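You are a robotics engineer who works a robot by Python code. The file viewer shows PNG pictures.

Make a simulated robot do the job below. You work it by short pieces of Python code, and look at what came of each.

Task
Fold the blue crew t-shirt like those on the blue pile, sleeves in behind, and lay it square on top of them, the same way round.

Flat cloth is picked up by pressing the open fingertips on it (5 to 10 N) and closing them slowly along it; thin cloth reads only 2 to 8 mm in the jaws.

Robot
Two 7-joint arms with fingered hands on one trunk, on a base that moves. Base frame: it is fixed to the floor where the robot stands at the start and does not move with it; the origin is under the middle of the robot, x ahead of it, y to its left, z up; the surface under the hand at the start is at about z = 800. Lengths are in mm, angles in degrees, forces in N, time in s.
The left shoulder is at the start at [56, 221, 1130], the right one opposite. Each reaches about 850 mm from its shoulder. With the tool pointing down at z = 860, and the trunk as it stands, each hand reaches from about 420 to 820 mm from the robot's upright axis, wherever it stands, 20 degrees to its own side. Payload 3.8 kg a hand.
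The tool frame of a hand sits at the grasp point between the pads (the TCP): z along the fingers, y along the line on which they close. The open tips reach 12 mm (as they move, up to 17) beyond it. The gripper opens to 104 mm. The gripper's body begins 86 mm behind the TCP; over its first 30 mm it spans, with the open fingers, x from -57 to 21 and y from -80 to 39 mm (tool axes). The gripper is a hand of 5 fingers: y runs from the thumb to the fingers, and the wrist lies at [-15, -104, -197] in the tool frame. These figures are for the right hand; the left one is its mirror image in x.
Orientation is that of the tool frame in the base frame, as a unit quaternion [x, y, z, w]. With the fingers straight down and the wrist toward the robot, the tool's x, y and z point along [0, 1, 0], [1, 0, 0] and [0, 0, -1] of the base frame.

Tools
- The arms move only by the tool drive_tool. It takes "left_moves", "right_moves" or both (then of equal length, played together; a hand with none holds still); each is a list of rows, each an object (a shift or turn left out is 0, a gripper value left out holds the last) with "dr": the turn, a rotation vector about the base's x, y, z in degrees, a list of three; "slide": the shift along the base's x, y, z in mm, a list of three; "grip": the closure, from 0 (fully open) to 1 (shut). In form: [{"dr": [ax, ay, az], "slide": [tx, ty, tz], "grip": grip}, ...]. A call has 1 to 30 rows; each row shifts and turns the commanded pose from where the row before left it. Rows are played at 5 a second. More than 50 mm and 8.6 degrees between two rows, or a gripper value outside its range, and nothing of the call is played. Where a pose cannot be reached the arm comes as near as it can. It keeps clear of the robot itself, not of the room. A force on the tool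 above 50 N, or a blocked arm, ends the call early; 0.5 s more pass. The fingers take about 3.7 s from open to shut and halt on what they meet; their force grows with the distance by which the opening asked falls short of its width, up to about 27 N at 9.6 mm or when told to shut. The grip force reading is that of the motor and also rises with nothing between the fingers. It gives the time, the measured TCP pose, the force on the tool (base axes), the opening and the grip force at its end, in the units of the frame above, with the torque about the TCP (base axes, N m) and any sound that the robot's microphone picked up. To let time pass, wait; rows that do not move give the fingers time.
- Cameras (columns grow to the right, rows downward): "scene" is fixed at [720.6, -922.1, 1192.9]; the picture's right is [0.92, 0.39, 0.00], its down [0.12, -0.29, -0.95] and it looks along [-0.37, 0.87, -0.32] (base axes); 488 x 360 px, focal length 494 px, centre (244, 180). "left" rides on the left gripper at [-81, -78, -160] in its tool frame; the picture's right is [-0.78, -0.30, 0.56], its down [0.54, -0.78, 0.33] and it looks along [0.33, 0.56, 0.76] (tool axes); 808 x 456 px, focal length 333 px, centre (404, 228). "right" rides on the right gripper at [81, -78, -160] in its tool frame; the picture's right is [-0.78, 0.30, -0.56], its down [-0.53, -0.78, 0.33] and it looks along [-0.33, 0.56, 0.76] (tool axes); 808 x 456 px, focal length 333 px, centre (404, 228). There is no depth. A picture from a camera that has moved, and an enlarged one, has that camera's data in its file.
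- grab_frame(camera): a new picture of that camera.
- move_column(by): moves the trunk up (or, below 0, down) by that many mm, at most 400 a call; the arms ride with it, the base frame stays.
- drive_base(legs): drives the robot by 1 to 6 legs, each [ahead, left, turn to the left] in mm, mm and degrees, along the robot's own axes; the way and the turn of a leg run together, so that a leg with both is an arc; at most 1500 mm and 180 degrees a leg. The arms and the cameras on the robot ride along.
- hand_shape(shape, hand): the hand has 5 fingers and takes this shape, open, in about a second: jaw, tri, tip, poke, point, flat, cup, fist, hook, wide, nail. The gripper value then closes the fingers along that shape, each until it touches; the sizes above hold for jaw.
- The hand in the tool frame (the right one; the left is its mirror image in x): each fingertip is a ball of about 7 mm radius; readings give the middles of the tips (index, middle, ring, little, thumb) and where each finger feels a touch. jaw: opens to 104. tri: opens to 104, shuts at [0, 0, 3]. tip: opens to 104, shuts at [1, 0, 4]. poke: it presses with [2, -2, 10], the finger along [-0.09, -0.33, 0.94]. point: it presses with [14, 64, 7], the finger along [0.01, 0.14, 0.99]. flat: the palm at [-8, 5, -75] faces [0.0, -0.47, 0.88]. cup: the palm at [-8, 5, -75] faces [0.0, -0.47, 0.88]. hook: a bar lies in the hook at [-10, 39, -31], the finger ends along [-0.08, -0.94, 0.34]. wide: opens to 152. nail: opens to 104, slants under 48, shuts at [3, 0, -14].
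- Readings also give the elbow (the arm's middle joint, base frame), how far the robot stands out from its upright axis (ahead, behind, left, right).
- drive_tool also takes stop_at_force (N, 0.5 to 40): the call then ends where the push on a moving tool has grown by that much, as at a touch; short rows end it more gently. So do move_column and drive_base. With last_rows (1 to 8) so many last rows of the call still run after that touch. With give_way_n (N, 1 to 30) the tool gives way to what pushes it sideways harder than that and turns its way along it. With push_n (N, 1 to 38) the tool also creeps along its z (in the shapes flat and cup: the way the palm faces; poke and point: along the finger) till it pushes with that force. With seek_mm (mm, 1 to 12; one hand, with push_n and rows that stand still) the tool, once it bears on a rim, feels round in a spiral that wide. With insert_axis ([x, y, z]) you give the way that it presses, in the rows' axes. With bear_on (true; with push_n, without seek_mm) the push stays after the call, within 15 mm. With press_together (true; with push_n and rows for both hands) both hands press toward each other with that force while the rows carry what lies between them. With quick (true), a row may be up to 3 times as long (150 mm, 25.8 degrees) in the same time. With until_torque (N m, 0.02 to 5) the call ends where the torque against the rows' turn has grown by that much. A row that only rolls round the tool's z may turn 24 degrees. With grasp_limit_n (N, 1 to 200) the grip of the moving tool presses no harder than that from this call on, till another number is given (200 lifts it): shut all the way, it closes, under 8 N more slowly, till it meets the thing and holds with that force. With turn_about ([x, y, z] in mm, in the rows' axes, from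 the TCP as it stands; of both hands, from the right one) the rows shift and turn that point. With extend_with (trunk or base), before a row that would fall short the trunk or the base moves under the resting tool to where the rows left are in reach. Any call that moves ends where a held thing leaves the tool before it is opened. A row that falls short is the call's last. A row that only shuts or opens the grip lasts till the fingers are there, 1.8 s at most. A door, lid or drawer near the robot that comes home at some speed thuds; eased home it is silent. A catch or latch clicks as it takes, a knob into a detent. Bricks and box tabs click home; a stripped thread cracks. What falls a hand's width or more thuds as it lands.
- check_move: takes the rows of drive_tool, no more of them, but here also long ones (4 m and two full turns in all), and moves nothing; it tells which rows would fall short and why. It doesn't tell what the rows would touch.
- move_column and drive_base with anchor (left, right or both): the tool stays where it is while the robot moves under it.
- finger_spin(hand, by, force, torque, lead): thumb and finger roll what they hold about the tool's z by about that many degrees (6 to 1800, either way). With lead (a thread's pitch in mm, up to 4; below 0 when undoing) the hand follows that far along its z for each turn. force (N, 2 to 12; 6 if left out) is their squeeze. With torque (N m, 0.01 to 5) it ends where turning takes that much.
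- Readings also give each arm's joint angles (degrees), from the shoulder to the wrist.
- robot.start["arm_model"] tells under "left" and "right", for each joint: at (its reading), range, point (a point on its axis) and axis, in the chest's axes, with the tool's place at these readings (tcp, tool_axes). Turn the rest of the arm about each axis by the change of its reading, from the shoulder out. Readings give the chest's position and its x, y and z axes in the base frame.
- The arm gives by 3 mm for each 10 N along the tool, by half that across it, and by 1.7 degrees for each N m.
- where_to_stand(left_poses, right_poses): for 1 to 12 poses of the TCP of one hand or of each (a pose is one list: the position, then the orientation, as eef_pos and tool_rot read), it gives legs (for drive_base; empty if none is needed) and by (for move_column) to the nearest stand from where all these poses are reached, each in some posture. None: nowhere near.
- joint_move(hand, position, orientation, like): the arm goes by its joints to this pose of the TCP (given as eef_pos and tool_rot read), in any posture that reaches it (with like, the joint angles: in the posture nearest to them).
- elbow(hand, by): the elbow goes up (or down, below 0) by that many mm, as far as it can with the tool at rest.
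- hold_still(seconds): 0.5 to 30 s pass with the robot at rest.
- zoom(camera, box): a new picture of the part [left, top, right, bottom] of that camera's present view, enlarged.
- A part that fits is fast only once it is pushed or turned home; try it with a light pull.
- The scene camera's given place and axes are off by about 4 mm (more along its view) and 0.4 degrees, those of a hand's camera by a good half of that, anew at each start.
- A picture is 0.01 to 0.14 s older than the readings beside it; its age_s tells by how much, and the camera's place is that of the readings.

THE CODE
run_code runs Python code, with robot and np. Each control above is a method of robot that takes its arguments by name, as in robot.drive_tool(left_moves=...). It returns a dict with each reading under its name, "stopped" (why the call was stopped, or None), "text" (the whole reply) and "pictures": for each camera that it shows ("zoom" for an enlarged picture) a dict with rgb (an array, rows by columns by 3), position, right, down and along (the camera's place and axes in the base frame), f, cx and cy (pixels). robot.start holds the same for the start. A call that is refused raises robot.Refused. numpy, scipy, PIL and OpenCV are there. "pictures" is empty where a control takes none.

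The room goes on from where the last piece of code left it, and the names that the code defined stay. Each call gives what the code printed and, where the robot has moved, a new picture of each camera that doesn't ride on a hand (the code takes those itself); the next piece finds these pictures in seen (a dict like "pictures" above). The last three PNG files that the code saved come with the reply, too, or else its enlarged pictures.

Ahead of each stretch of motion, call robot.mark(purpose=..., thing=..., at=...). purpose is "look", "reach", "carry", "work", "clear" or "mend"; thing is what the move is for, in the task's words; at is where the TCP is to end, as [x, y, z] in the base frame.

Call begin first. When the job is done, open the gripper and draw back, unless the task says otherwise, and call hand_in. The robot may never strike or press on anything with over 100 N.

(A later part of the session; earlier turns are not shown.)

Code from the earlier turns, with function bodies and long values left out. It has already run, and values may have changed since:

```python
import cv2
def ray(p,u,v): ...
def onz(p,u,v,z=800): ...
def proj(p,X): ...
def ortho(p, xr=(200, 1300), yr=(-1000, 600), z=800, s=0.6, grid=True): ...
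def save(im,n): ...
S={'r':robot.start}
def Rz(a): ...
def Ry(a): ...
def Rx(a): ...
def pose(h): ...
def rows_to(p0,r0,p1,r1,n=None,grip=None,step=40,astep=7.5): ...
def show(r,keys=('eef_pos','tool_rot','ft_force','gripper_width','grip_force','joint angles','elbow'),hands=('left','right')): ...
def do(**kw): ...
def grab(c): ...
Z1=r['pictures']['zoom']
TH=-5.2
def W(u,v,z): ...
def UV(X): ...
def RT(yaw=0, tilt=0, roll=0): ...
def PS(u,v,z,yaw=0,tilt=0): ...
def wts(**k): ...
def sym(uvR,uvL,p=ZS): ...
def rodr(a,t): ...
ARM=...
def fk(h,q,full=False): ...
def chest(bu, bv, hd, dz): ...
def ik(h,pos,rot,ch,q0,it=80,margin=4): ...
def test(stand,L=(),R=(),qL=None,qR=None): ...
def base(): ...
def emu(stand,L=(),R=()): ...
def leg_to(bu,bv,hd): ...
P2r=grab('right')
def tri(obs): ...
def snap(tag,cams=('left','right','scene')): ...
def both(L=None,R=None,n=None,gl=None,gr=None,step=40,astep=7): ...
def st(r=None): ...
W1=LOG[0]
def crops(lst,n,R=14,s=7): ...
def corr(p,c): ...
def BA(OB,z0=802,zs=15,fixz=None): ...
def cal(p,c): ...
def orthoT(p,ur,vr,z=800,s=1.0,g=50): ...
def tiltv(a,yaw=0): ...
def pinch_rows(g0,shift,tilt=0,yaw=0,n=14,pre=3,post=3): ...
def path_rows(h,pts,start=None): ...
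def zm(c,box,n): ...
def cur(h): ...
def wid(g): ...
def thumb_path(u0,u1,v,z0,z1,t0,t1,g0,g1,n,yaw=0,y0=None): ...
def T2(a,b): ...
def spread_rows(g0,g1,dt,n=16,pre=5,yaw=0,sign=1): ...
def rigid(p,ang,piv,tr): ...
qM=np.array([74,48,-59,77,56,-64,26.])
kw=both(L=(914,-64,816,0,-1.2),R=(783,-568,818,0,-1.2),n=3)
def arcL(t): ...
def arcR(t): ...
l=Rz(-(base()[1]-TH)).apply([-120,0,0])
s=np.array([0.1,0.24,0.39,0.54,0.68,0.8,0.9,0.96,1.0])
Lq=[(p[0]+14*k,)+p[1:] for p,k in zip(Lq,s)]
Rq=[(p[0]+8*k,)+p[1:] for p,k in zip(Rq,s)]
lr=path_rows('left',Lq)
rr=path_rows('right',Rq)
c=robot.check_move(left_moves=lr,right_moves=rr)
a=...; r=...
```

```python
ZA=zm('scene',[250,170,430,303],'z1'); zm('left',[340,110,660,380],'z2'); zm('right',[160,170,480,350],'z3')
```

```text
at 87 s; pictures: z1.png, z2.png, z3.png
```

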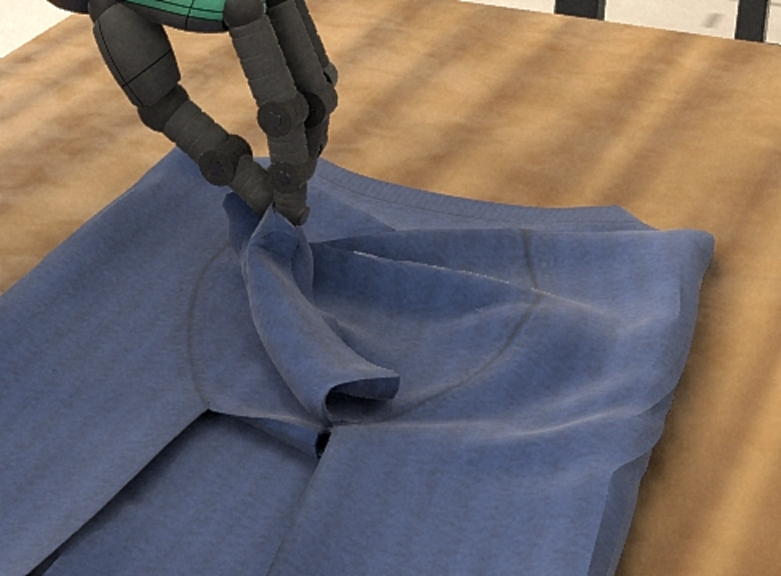

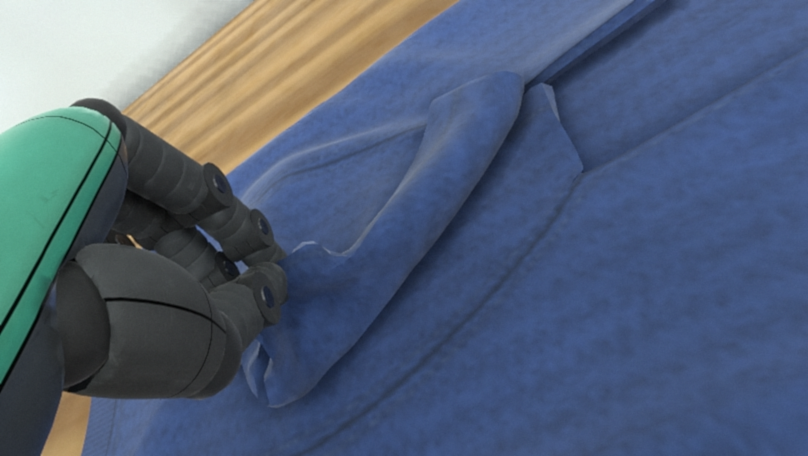

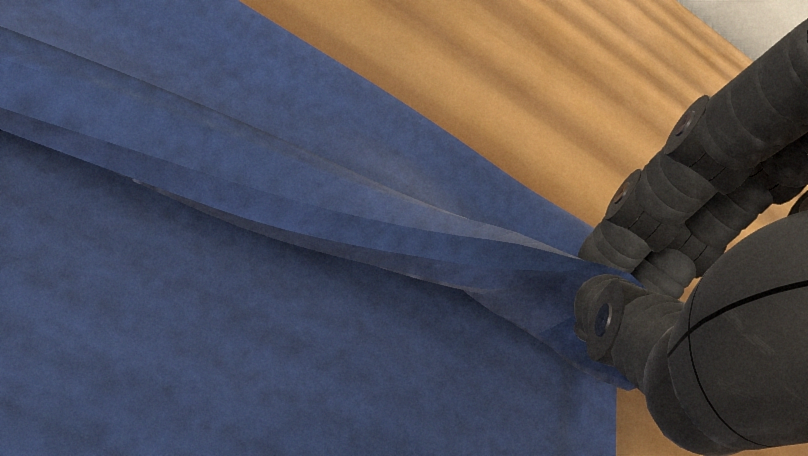

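```python
kw=both(L=(478,-60,832,0,12),R=(630,-567,824,0,32),n=6)
c=robot.check_move(**kw); print(c['text'][:200])
if 'every row' in c['text']:
    r=do(**kw); st(); a=snap('farc4')
    save(np.hstack([orthoT(cal(a['scene'],'scene'),(350,850),(-450,200),z=808),orthoT(cal(a['left'],'left'),(350,850),(-350,150),z=812),orthoT(cal(a['right'],'right'),(350,850),(-680,-280),z=810)]),'o1')
    ZA=zm('scene',[250,170,430,303],'z1'); zm('right',[100,140,480,380],'z3')
```

```text
every row is in reach
left fingertips at the last pose, as now bent (base frame): [[484.0, -112.0, 828.0], [470.0, -93.0, 831.0], [474.0, -77.0, 832.0], [475.0, -61.0, 844.0], [474.0, -109.0, 834.0]]

t 89.1 stopped: None base [ -18.2 -278. ] -13.1 chest z 1137.0
  left [477.4, -59.8] 832.0 yaw/tilt/roll [-0.1, 11.9, 0.3] F [0.4, -0.3, 0.0] w 0.0 gf 26.5 q [34, 94, -54, 138, 16, -55, 90]
  right [629.2, -566.5] 823.9 yaw/tilt/roll [-0.2, 32.3, 0.1] F [0.6, -0.4, 0.3] w 2.6 gf 27.1 q [48, 35, -50, 86, 6, -32, 49]
at 89 s; pictures: scene, o1.png, z1.png, z3.png
```

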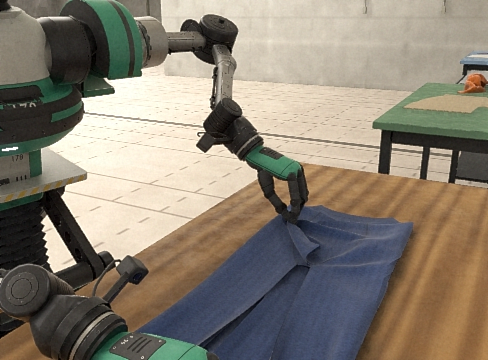

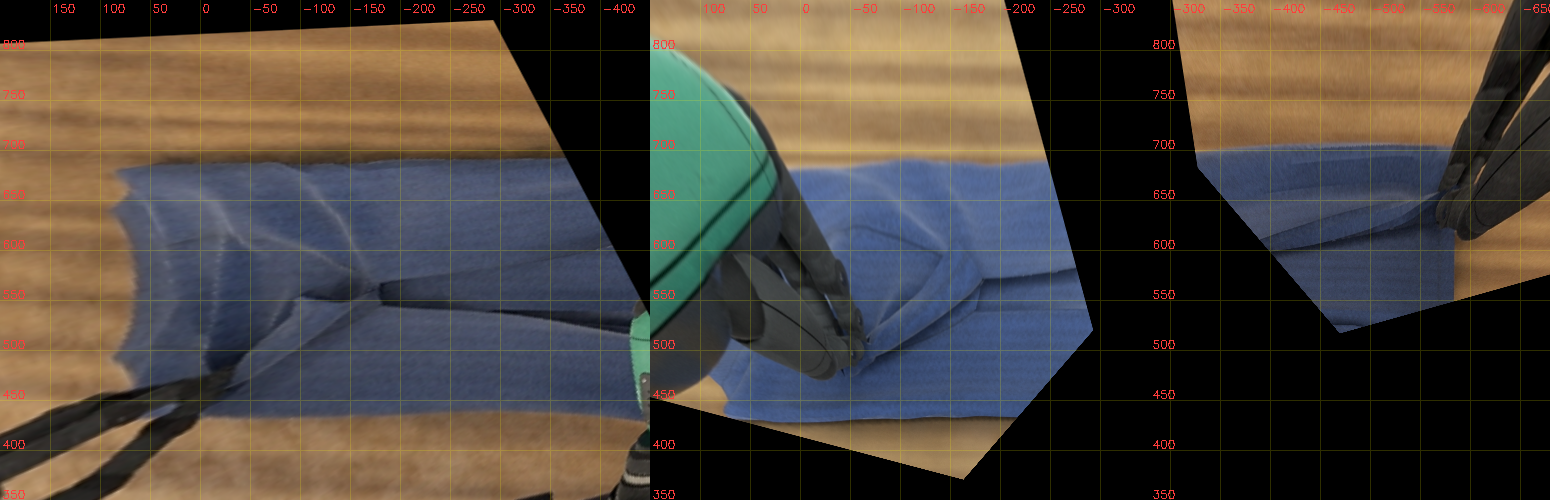

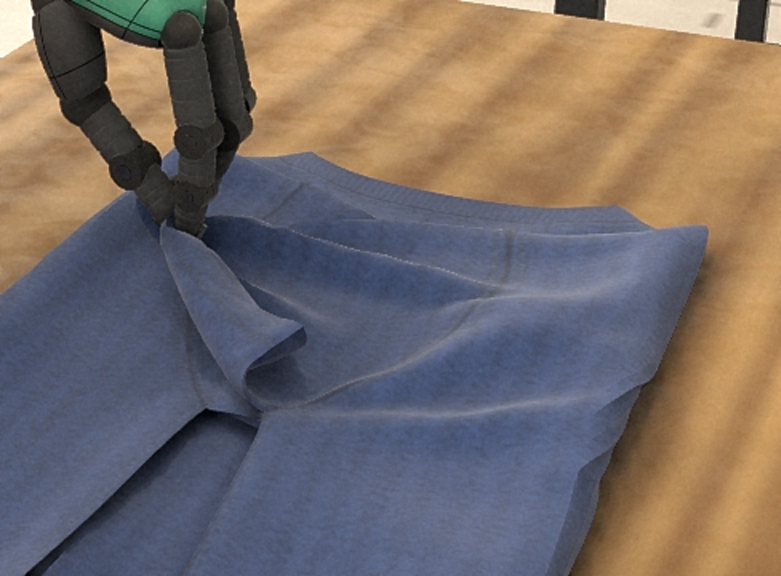

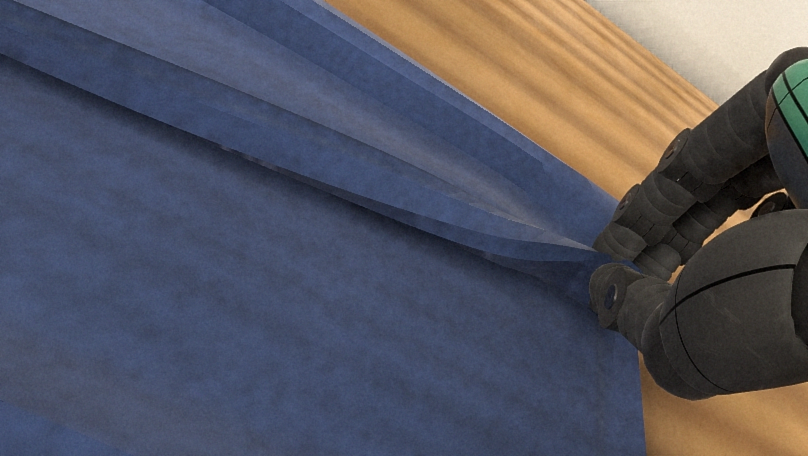

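```python
def orthoP(p,c,ang,z,ar=(-230,230),br=(-200,200),s=1.5,g=50):
    ea=Rz(TH+ang).apply([1,0,0]); eb=Rz(TH+ang).apply([0,1,0]); C=W(c[0],c[1],z)
    H=int((ar[1]-ar[0])*s);Wd=int((br[1]-br[0])*s)
    A,B=np.meshgrid(ar[1]-np.arange(H)/s,br[1]-np.arange(Wd)/s,indexing='ij')
    uv,w=proj(p,C+A[...,None]*ea+B[...,None]*eb); uv[w<=0]=-10
    im=cv2.remap(np.ascontiguousarray(p['rgb']),uv[...,0].astype('f4'),uv[...,1].astype('f4'),cv2.INTER_LINEAR); gi=im.copy()
    As=range(int(np.ceil(ar[0]/g))*g,ar[1],g); Bs=range(int(np.ceil(br[0]/g))*g,br[1],g)
    for x in As: r=int((ar[1]-x)*s);cv2.line(gi,(0,r),(Wd,r),(255,255,0),1)
    for y in Bs: c_=int((br[1]-y)*s);cv2.line(gi,(c_,0),(c_,H),(255,255,0),1)
    im=cv2.addWeighted(im,0.82,gi,0.18,0)
    for x in As: cv2.putText(im,str(x),(2,int((ar[1]-x)*s)-2),0,0.38,(255,60,60),1)
    for y in Bs: cv2.putText(im,str(y),(int((br[1]-y)*s)+2,12),0,0.38,(255,60,60),1)
    return im
PC=(734.5,-998); PA=-22
save(np.hstack([orthoP(cal(p,'right'),PC,PA,844,s=1.3) for p in (Z1,W1['right'],P2r)]),'o1')
```

```text
at 89 s; pictures: o1.png
```

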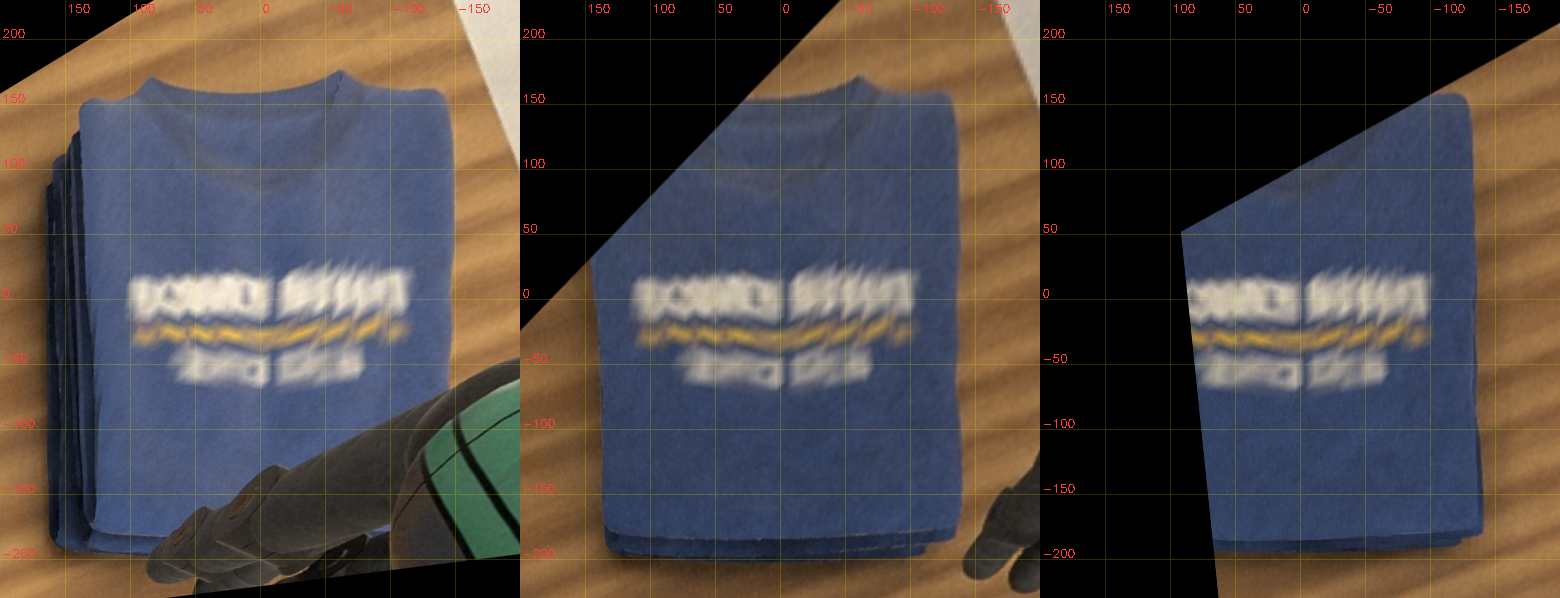

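```python
robot.mark(purpose='mend',thing='widen the far fold of the blue t-shirt',at=W(516,-62,836).tolist())
Lq=[(484,-60,850,0,12),(502,-61,882,0,12),(528,-62,916,0,12),(560,-62,946,0,12),(596,-63,968,0,12),(630,-63,980,0,12),(652,-63,984,0,12)]
lr=path_rows('left',Lq); r=do(left_moves=lr); st(); a=snap('relift')
ZA=zm('scene',[250,110,488,330],'z1'); save(a['left']['rgb'],'left')
save(orthoT(cal(a['scene'],'scene'),(350,850),(-450,200),z=808),'o1')
```

```text
t 91.0 stopped: None base [ -18.2 -278. ] -13.1 chest z 1136.5
  left [652.2, -64.0] 983.5 yaw/tilt/roll [0.1, 11.7, 0.0] F [0.4, 0.1, -0.1] w 0.0 gf 26.6 q [61, 66, -40, 105, 45, -72, 44]
  right [629.5, -566.5] 822.9 yaw/tilt/roll [-0.2, 32.2, 0.0] F [0.5, -0.6, 0.4] w 2.6 gf 27.0 q [48, 35, -50, 86, 6, -32, 49]
at 91 s; pictures: scene, z1.png, left.png, o1.png
```

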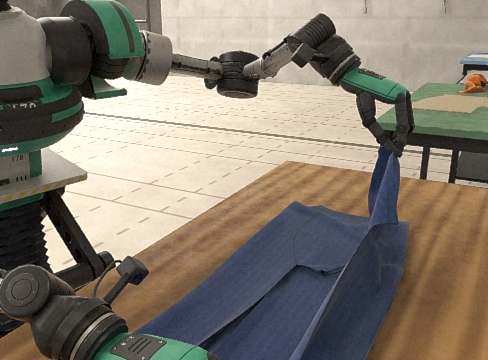

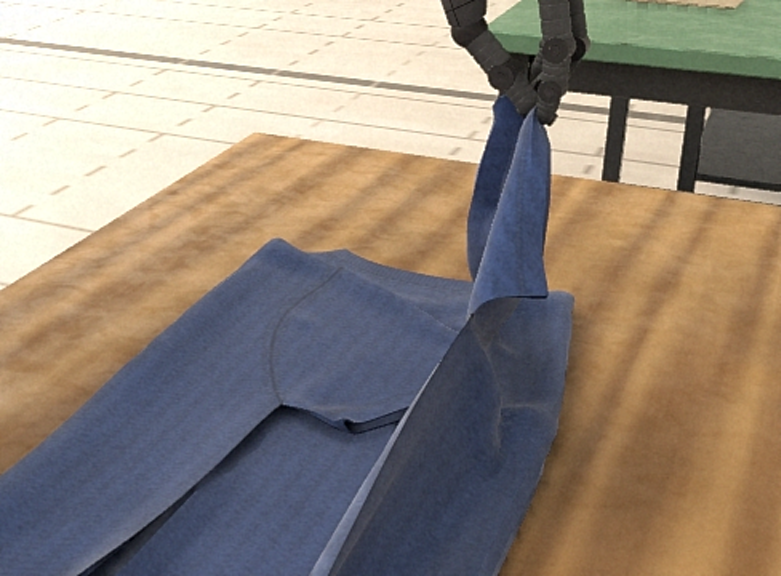

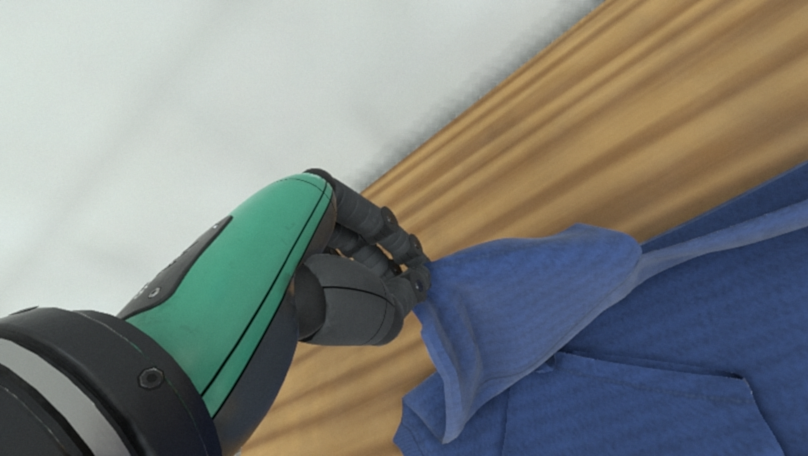

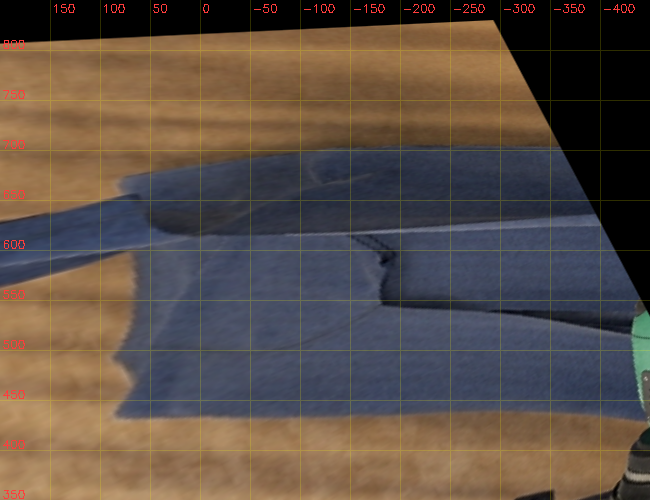

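```python
Lq=[(680,-60,984,0,12),(712,-58,980,0,11),(738,-56,972,0,10),(748,-55,964,0,10),(738,-55,958,0,10),(710,-55,956,0,11),(675,-55,952,0,13),(640,-55,942,0,15),(605,-55,925,0,17),(574,-55,902,0,20),(549,-55,878,0,22),(530,-55,856,0,24),(519,-55,841,0,25),(515,-55,835,0,25)]
lr=path_rows('left',Lq); c=robot.check_move(left_moves=lr); print(c['text'][:100])
r=do(left_moves=lr); st(); a=snap('relay')
ZA=zm('scene',[250,170,430,303],'z1'); save(a['left']['rgb'],'left')
save(np.hstack([orthoT(cal(a['scene'],'scene'),(350,850),(-450,200),z=808),orthoT(cal(a['left'],'left'),(350,850),(-350,150),z=812),orthoT(cal(a['right'],'right'),(350,850),(-680,-280),z=810)]),'o1')
```

```text
every row is in reach
left fingertips at the last pose, as now bent (base frame): [[522.0, -110.0, 8
t 95.1 stopped: None base [ -18.2 -278. ] -13.1 chest z 1137.1
  left [514.5, -54.7] 835.3 yaw/tilt/roll [-0.0, 25.1, -0.1] F [0.2, 0.1, 0.2] w 0.0 gf 26.5 q [25, 91, -51, 134, -7, -54, 103]
  right [629.6, -566.6] 823.3 yaw/tilt/roll [-0.2, 32.2, 0.0] F [0.5, -0.2, 0.5] w 2.6 gf 27.1 q [48, 34, -50, 86, 6, -32, 49]
at 95 s; pictures: scene, z1.png, left.png, o1.png
```

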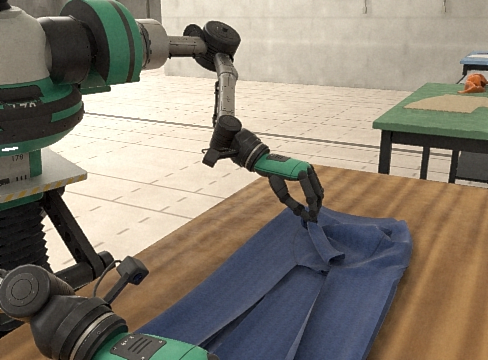

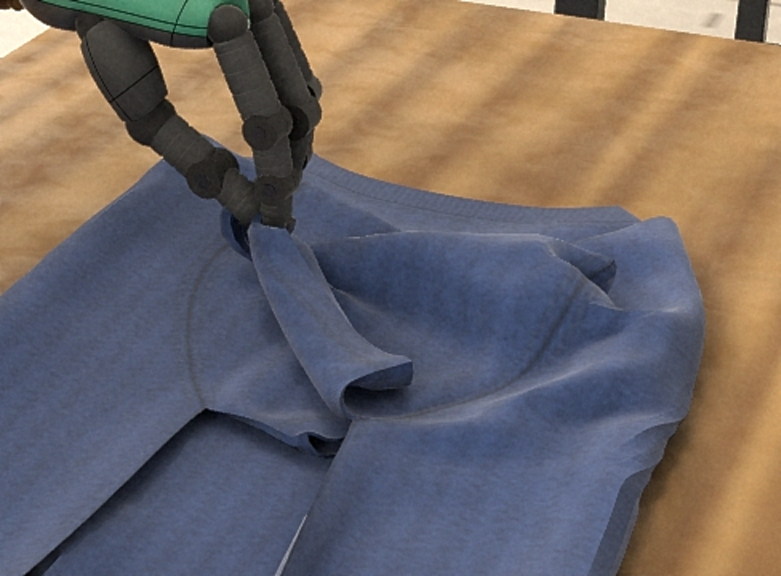

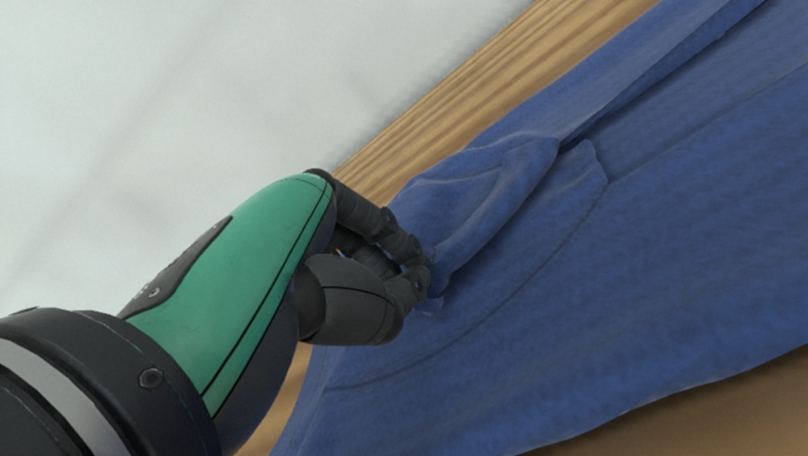

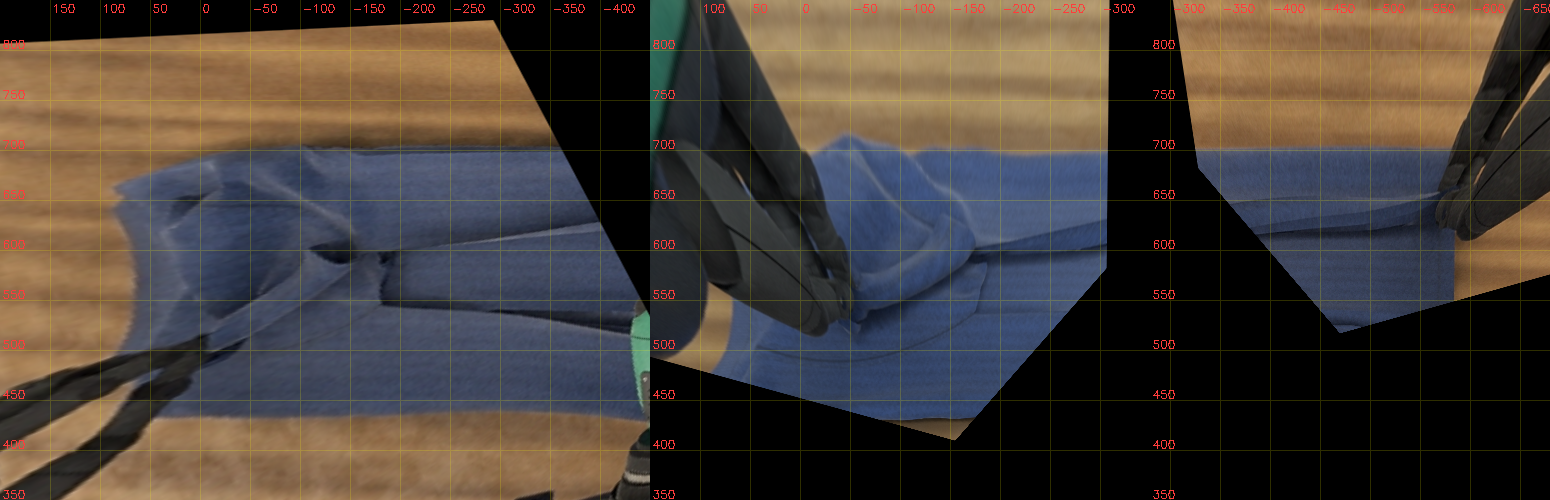

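```python
def aL(d,h=168,tl=20): t=np.radians(d); return (702+195*np.cos(t),-62,811+h*np.sin(t)+22*t/np.pi,0,tl)
def aR(d,tl=25): t=np.radians(d); return (703+73*np.cos(t),-566,812+58*np.sin(t)+12*t/np.pi,0,tl)
ds=[172,160,146,132,118,104,90,77,65,56,50]
lr=path_rows('left',[aL(d,tl=22) for d in ds]); rr=path_rows('right',[aR(d,tl=30) for d in ds])
c=robot.check_move(left_moves=lr,right_moves=rr); print(c['text'][:300])
if 'every row' in c['text']:
    r=do(left_moves=lr,right_moves=rr); st(); a=snap('rewind')
    ZA=zm('scene',[250,110,488,330],'z1'); save(a['left']['rgb'],'left')
    save(orthoT(cal(a['scene'],'scene'),(350,850),(-450,200),z=803),'o1')
```

```text
every row is in reach
left fingertips at the last pose, as now bent (base frame): [[833.0, -145.0, 945.0], [819.0, -127.0, 945.0], [823.0, -110.0, 946.0], [822.0, -94.0, 958.0], [822.0, -142.0, 949.0]]
right fingertips at the last pose, as now bent (base frame): [[707.0, -632.0, 862.0], [702.0, -645
t 98.0 stopped: None base [ -18.2 -278. ] -13.1 chest z 1136.7
  left [827.4, -62.5] 945.8 yaw/tilt/roll [0.0, 22.4, 0.2] F [-0.1, 0.0, -0.2] w 0.0 gf 26.7 q [72, 39, -42, 58, 32, -46, 27]
  right [749.7, -566.4] 860.4 yaw/tilt/roll [-0.1, 30.1, -0.2] F [0.6, -0.3, 0.2] w 2.6 gf 27.0 q [72, 14, -58, 44, 29, -22, 28]
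at 98 s; pictures: scene, z1.png, left.png, o1.png
```

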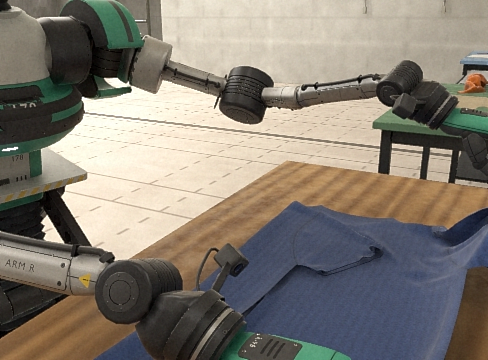

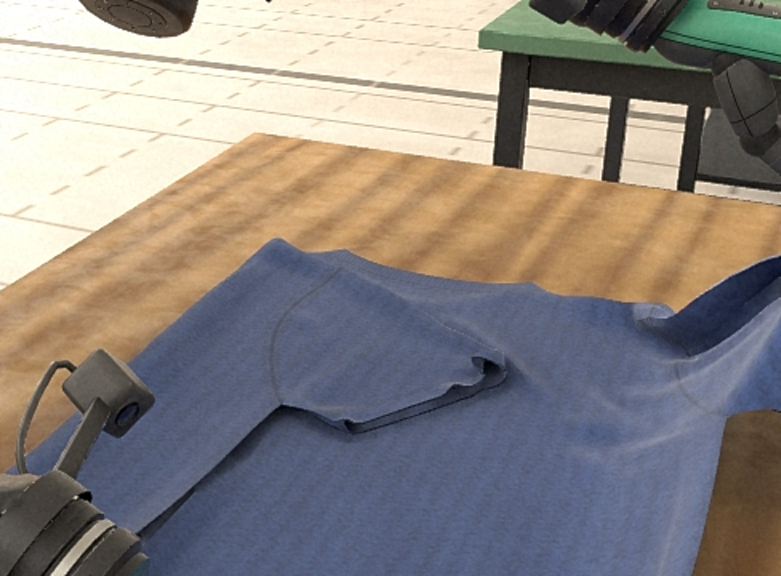

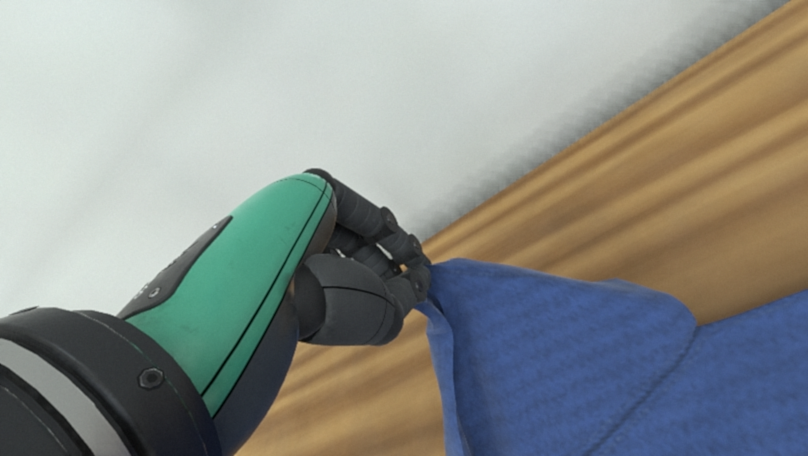

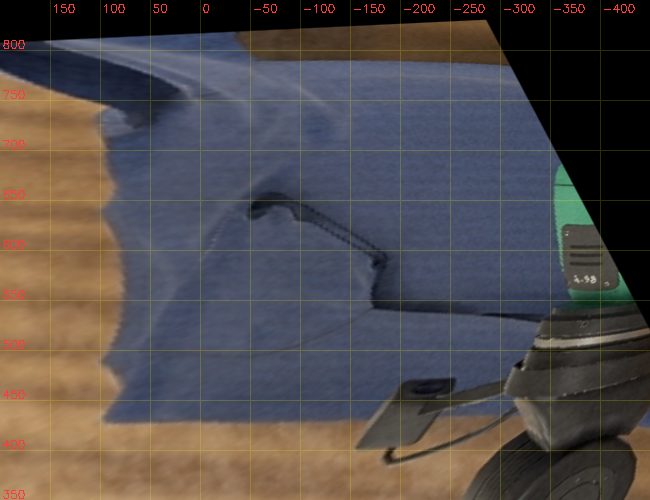

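```python
robot.mark(purpose='work',thing='fold the far side of the blue t-shirt in',at=W(510,-64,835).tolist())
def aL(d,h=168,tl=20): t=np.radians(d); return (706+196*np.cos(t),-65,811+h*np.sin(t)+24*t/np.pi,0,tl)
ds=[55,63,73,84,95,106,117,128,139,150,160,169,176,180]
lr=path_rows('left',[aL(d,tl=22) for d in ds]); rr=path_rows('right',[aR(d,tl=31) for d in ds])
c=robot.check_move(left_moves=lr,right_moves=rr); print(c['text'][:100])
if 'every row' in c['text']:
    r=do(left_moves=lr,right_moves=rr); st(); a=snap('refold')
    ZA=zm('scene',[250,170,430,303],'z1'); save(a['left']['rgb'],'left')
    save(np.hstack([orthoT(cal(a['scene'],'scene'),(350,850),(-450,200),z=808),orthoT(cal(a['left'],'left'),(350,850),(-350,150),z=812),orthoT(cal(a['right'],'right'),(350,850),(-680,-280),z=810)]),'o1')
```

```text
every row is in reach
left fingertips at the last pose, as now bent (base frame): [[517.0, -119.0, 8
t 101.4 stopped: None base [ -18.2 -278. ] -13.1 chest z 1136.5
  left [510.6, -64.0] 834.8 yaw/tilt/roll [0.1, 21.7, -0.2] F [0.5, -0.1, 0.2] w 0.0 gf 26.7 q [24, 90, -47, 134, 0, -56, 97]
  right [630.4, -565.5] 823.4 yaw/tilt/roll [0.4, 30.8, -0.1] F [0.5, 0.0, 0.6] w 2.6 gf 26.9 q [50, 34, -50, 85, 9, -33, 46]
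at 102 s; pictures: scene, z1.png, left.png, o1.png
```

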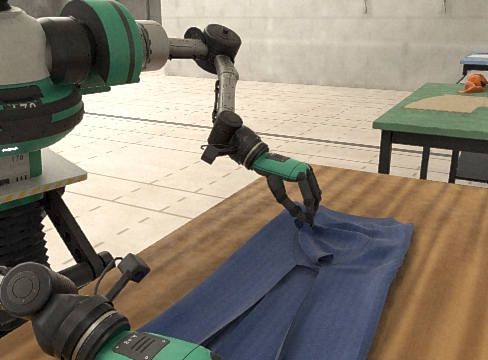

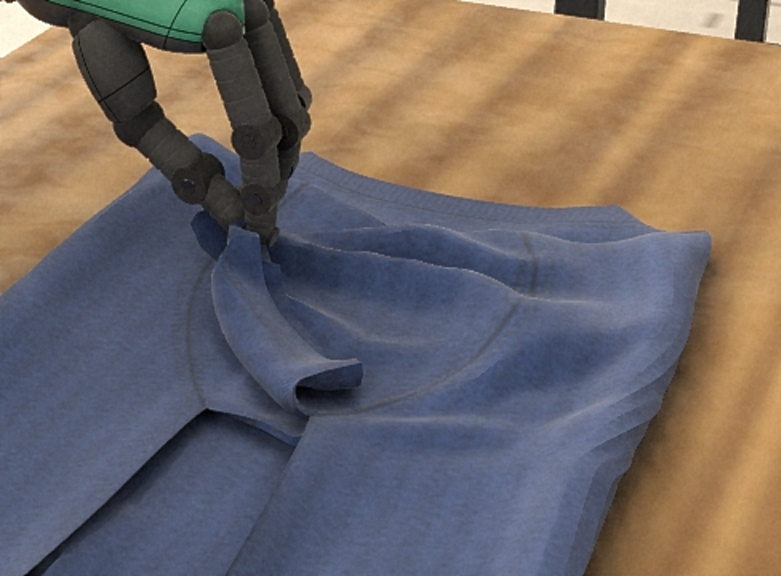

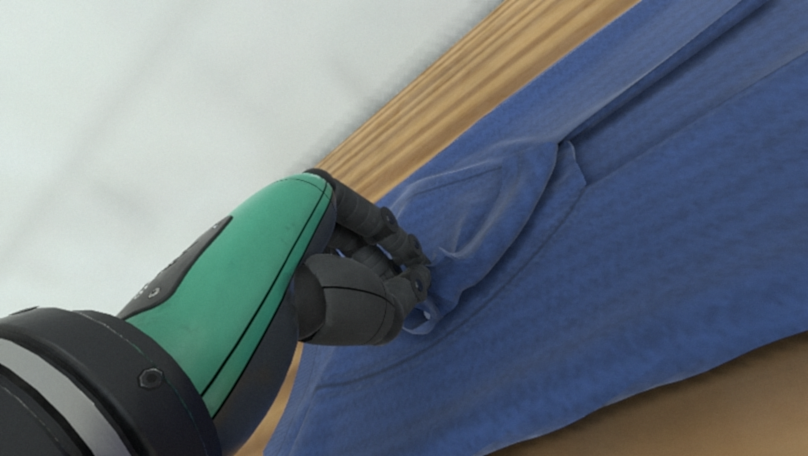

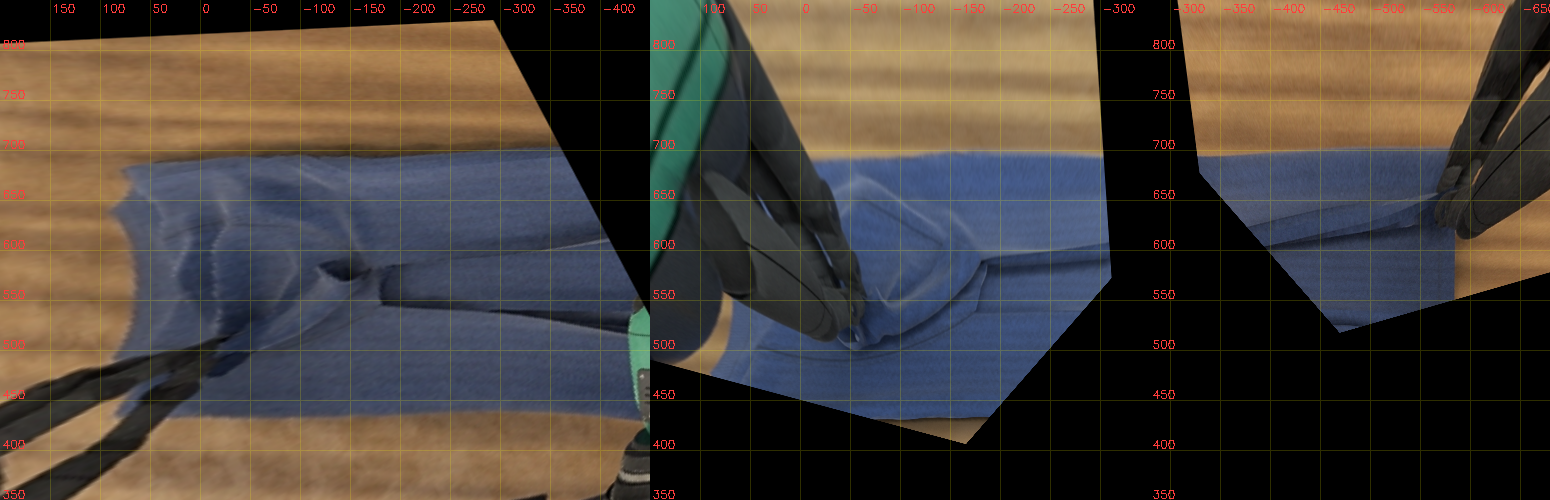

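```python
def digit_path(a0,a1,t0,t1,g0,g1,n,yaw=0,side=1,y0=None):
    # a0,a1: (u,v,z) of the finger tips (side=1) or thumb tip (side=-1)
    pts=[]
    for i in range(1,n+1):
        s=i/n; g=g0+(g1-g0)*s; t=t0+(t1-t0)*s; ye=side*(7+wid(g1)/2); ys=side*(7+wid(g0)/2) if y0 is None else y0
        off=(Rz(-TH)*RT(yaw,t)).apply([0,ys+(ye-ys)*s,3])
        p=np.array(a0)+(np.array(a1)-np.array(a0))*s-off
        pts.append({'p':(*p,yaw,t),'g':g})
    return pts
robot.mark(purpose='clear',thing='far side of the blue t-shirt',at=W(475,-64,838).tolist())
Lq=digit_path((519,-64,835),(503,-62,834),22,0,0.97,0.55,8,y0=8)
Rq=digit_path((639,-566,825),(622,-566,826),31,0,0.95,0.55,8,y0=8)
lr=path_rows('left',Lq); rr=path_rows('right',Rq)
c=robot.check_move(left_moves=lr,right_moves=rr); print(c['text'][:100])
r=do(left_moves=lr,right_moves=rr); st(); a=snap('rel3')
ZA=zm('scene',[250,170,430,303],'z1'); save(a['left']['rgb'],'left'); save(a['right']['rgb'],'right')
```

```text
every row is in reach
left fingertips at the last pose, as now bent (base frame): [[477.0, -113.0, 8
t 104.2 stopped: None base [ -18.2 -278. ] -13.1 chest z 1136.2
  left [471.0, -62.9] 837.1 yaw/tilt/roll [0.3, 0.1, -0.2] F [0.2, 0.0, 0.2] w 46.0 gf 0.0 q [29, 92, -40, 134, 40, -58, 74]
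  right [591.2, -566.0] 829.0 yaw/tilt/roll [-0.1, 0.4, -0.1] F [-0.1, 0.6, 0.0] w 45.5 gf 0.1 q [66, 33, -58, 80, 44, -63, 27]
at 104 s; pictures: scene, z1.png, left.png, right.png
```

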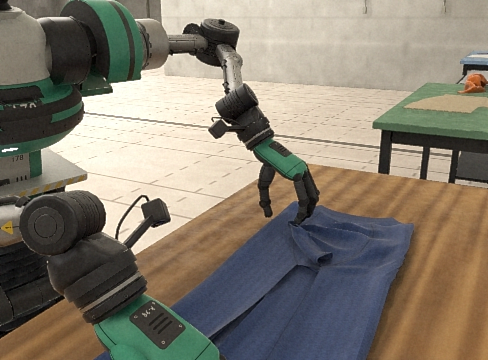

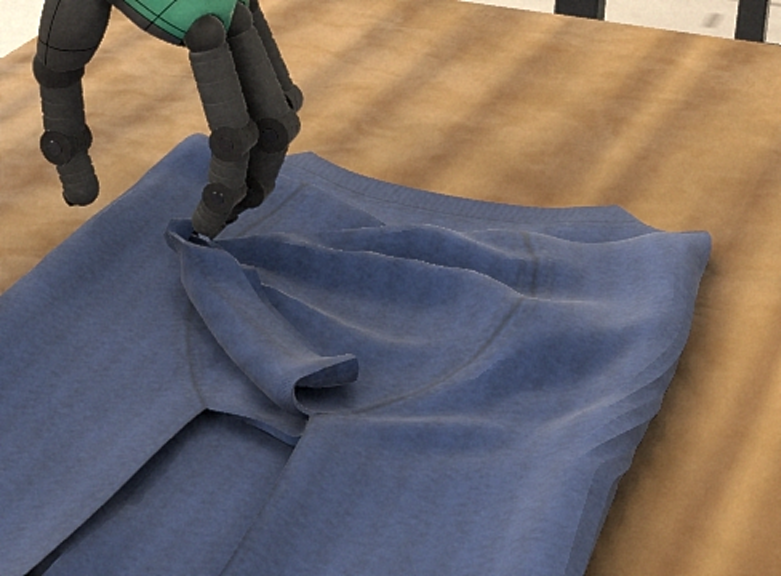

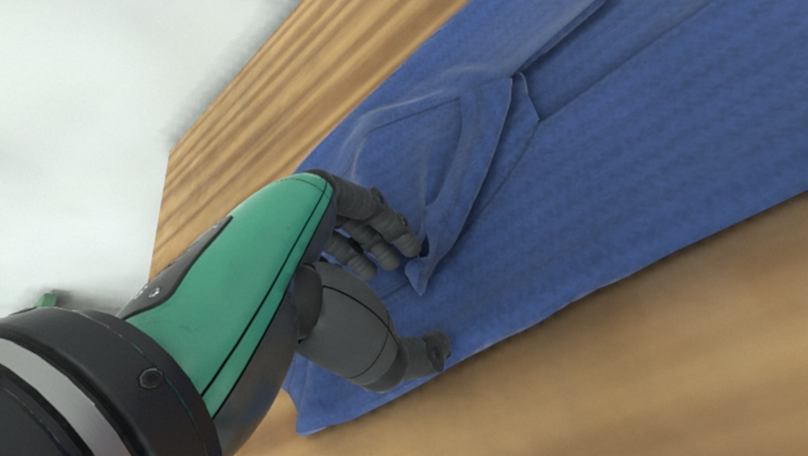

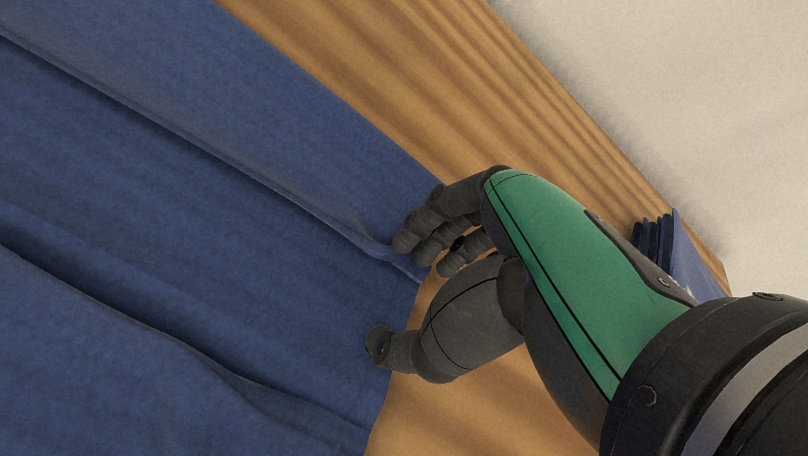

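```python
qL0=np.array(S['r']['left_joint angles']); qR0=np.array(S['r']['right_joint angles'])
def scan(stand,L,R):
    ch=chest(*stand); out=[]
    for h,lst in (('left',L),('right',R)):
        q=qM.copy(); worst=0; marg=999
        for a in lst:
            q,e,el=ik(h,W(*a[:3]),RT(*a[3:]),ch,q,margin=1); worst=max(worst,e)
            m=np.minimum(q-ARM[h]['rng'][:,0],ARM[h]['rng'][:,1]-q); m[3]=min(m[3],q[3]-12)
            if m.min()<marg: marg=m.min(); wj=(int(m.argmin())+1,a)
        out.append((h,round(worst),round(marg),wj))
    return out
for hd,bu,dv,dz in [(-50,55,330,0),(-50,55,330,120),(-60,50,330,120),(-60,50,380,120),(-70,50,380,120),(-45,60,250,120)]:
    print((hd,bu,dv,dz))
    print('  ',scan((bu,-570+dv,hd,dz),[(677,-570,812,-90,0),(677,-530,960,-90,0),(677,-440,1050,-90,0)],[(450,-570,812,-90,0),(450,-530,960,-90,0),(450,-440,1050,-90,0)]))
    print('  ',scan((bu,-570+dv+420,hd,dz),[(677,-20,980,-90,0),(677,35,840,-90,10)],[(450,-20,980,-90,0),(450,35,840,-90,10)]))
print('opposite')
for hd,bu,dv,dz in [(0,60,0,0),(0,60,0,100),(-15,80,60,0),(0,90,60,0),(0,90,-60,0)]:
    print((hd,bu,dv,dz))
    print('  ',scan((bu,-520+dv,hd,dz),[(677,-570,812,-90,0),(677,-530,960,-90,0),(677,-440,1050,-90,0)],[(450,-570,812,90,0),(450,-530,960,90,0),(450,-440,1050,90,0)]))
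    print('  ',scan((bu,-520+dv+420,hd,dz),[(677,-20,980,-90,15),(677,35,840,-90,25)],[(450,-20,980,90,-15),(450,35,840,90,-25)]))
save(orthoT(cal(a['left'],'left'),(420,720),(-230,70),z=824,s=2.4),'o1')
```

```text
(-50, 55, 330, 0)
   [('left', 0, 34, (6, (677, -440, 1050, -90, 0))), ('right', 0, 3, (6, (450, -530, 960, -90, 0)))]
   [('left', 0, 43, (6, (677, -20, 980, -90, 0))), ('right', 33, 1, (2, (450, 35, 840, -90, 10)))]
(-50, 55, 330, 120)
   [('left', 0, 34, (4, (677, -570, 812, -90, 0))), ('right', 0, 2, (6, (450, -530, 960, -90, 0)))]
   [('left', 0, 42, (5, (677, 35, 840, -90, 10))), ('right', 41, 1, (2, (450, 35, 840, -90, 10)))]
(-60, 50, 330, 120)
   [('left', 0, 46, (4, (677, -440, 1050, -90, 0))), ('right', 30, 1, (2, (450, -570, 812, -90, 0)))]
   [('left', 0, 1, (5, (677, 35, 840, -90, 10))), ('right', 76, 1, (2, (450, -20, 980, -90, 0)))]
(-60, 50, 380, 120)
   [('left', 0, 33, (4, (677, -570, 812, -90, 0))), ('right', 18, 1, (2, (450, -570, 812, -90, 0)))]
   [('left', 0, 24, (5, (677, 35, 840, -90, 10))), ('right', 58, 1, (2, (450, -20, 980, -90, 0)))]
(-70, 50, 380, 120)
   [('left', 0, 43, (2, (677, -440, 1050, -90, 0))), ('right', 75, 1, (2, (450, -570, 812, -90, 0)))]
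   [('left', 0, 1, (5, (677, 35, 840, -90, 10))), ('right', 107, 1, (2, (450, -20, 980, -90, 0)))]
(-45, 60, 250, 120)
   [('left', 0, 48, (4, (677, -440, 1050, -90, 0))), ('right', 8, 1, (2, (450, -440, 1050, -90, 0)))]
   [('left', 0, 32, (5, (677, 35, 840, -90, 10))), ('right', 55, 1, (2, (450, -20, 980, -90, 0)))]
opposite
(0, 60, 0, 0)
   [('left', 0, 17, (4, (677, -570, 812, -90, 0))), ('right', 0, 26, (4, (450, -530, 960, 90, 0)))]
   [('left', 0, 25, (4, (677, 35, 840, -90, 25))), ('right', 0, 24, (2, (450, 35, 840, 90, -25)))]
(0, 60, 0, 100)
   [('left', 13, 0, (4, (677, -570, 812, -90, 0))), ('right', 0, 27, (4, (450, -530, 960, 90, 0)))]
   [('left', 11, 0, (4, (677, 35, 840, -90, 25))), ('right', 0, 23, (2, (450, 35, 840, 90, -25)))]
(-15, 80, 60, 0)
   [('left', 0, 26, (6, (677, -440, 1050, -90, 0))), ('right', 0, 32, (4, (450, -530, 960, 90, 0)))]
   [('left', 0, 41, (6, (677, -20, 980, -90, 15))), ('right', 0, 18, (2, (450, 35, 840, 90, -25)))]
(0, 90, 60, 0)
   [('left', 0, 19, (2, (677, -570, 812, -90, 0))), ('right', 0, 16, (4, (450, -530, 960, 90, 0)))]
   [('left', 0, 37, (6, (677, -20, 980, -90, 15))), ('right', 0, 26, (6, (450, -20, 980, 90, -15)))]
(0, 90, -60, 0)
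   [('left', 0, 20, (6, (677, -440, 1050, -90, 0))), ('right', 0, 24, (4, (450, -530, 960, 90, 0)))]
   [('left', 0, 29, (6, (677, 35, 840, -90, 25))), ('right', 0, 13, (2, (450, 35, 840, 90, -25)))]
at 104 s; pictures: o1.png
```

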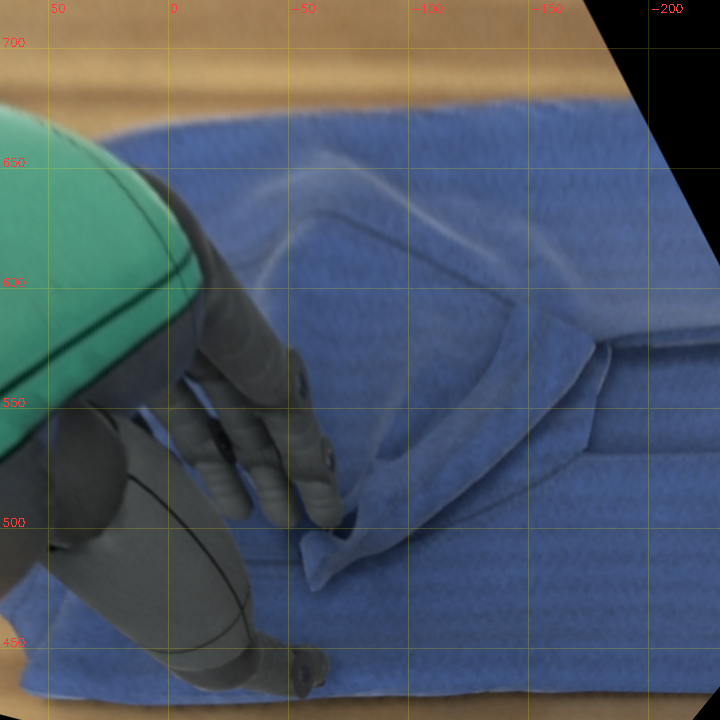

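```python
robot.mark(purpose='work',thing='smooth the far cuff of the blue t-shirt',at=W(562,-123,820).tolist())
Lq=[(473,-63,850,2,0),(484,-65,868,6,0),(503,-70,880,11,0),(527,-78,885,16,0),(552,-87,884,21,0),(575,-95,878,25,0),(592,-100,868,28,0),(600,-102,855,28,0),(602,-103,842,28,0),(602,-103,830,28,0)]
n=len(Lq); s=np.linspace(0,1,n+1)[1:]
Rq=[(591-170*k**1.3,-566+130*k**1.5,829+85*np.sin(k*np.pi/2)**0.8,78*k,0) for k in s]
lr=path_rows('left',Lq); rr=path_rows('right',Rq)
for r_ in lr[2:]: r_['grip']=0.85
c=robot.check_move(left_moves=lr,right_moves=rr); print(c['text'][:300])
if 'every row' in c['text']:
    do(left_moves=lr,right_moves=rr); st()
    do(left_moves=spread_rows(0.85,0,0,yaw=28,sign=-1,pre=6)+[{'grip':0}]*1,push_n=4); st()
    a=snap('sp3'); ZA=zm('scene',[250,170,430,303],'z1'); save(a['left']['rgb'],'left')
```

```text
every row is in reach
left fingertips at the last pose, as now bent (base frame): [[620.0, -151.0, 826.0], [615.0, -135.0, 826.0], [608.0, -119.0, 830.0], [604.0, -105.0, 842.0], [562.0, -169.0, 827.0]]
right fingertips at the last pose, as now bent (base frame): [[382.0, -442.0, 910.0], [398.0, -44
t 106.7 stopped: None base [ -18.2 -278. ] -13.1 chest z 1136.9
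  left [601.5, -102.9] 829.2 yaw/tilt/roll [27.4, 0.0, 0.2] F [-0.1, 0.1, -0.1] w 15.9 gf 0.1 q [50, 51, -45, 103, 26, -90, 76]
  right [419.6, -435.8] 914.3 yaw/tilt/roll [78.0, -0.1, -0.1] F [-0.3, 0.4, 0.0] w 45.5 gf 0.1 q [67, 41, -54, 105, 92, -78, -37]
t 111.8 stopped: None base [ -18.2 -278. ] -13.1 chest z 1137.0
  left [564.9, -122.5] 811.4 yaw/tilt/roll [27.4, 0.3, 0.2] F [-0.4, 0.2, 4.1] w 104.0 gf 0.1 q [45, 51, -46, 110, 23, -93, 81]
  right [419.4, -436.5] 914.4 yaw/tilt/roll [77.7, -0.0, 0.0] F [0.0, 0.4, -0.1] w 45.5 gf 0.1 q [67, 41, -54, 105, 92, -78, -36]
at 112 s; pictures: scene, z1.png, left.png
```

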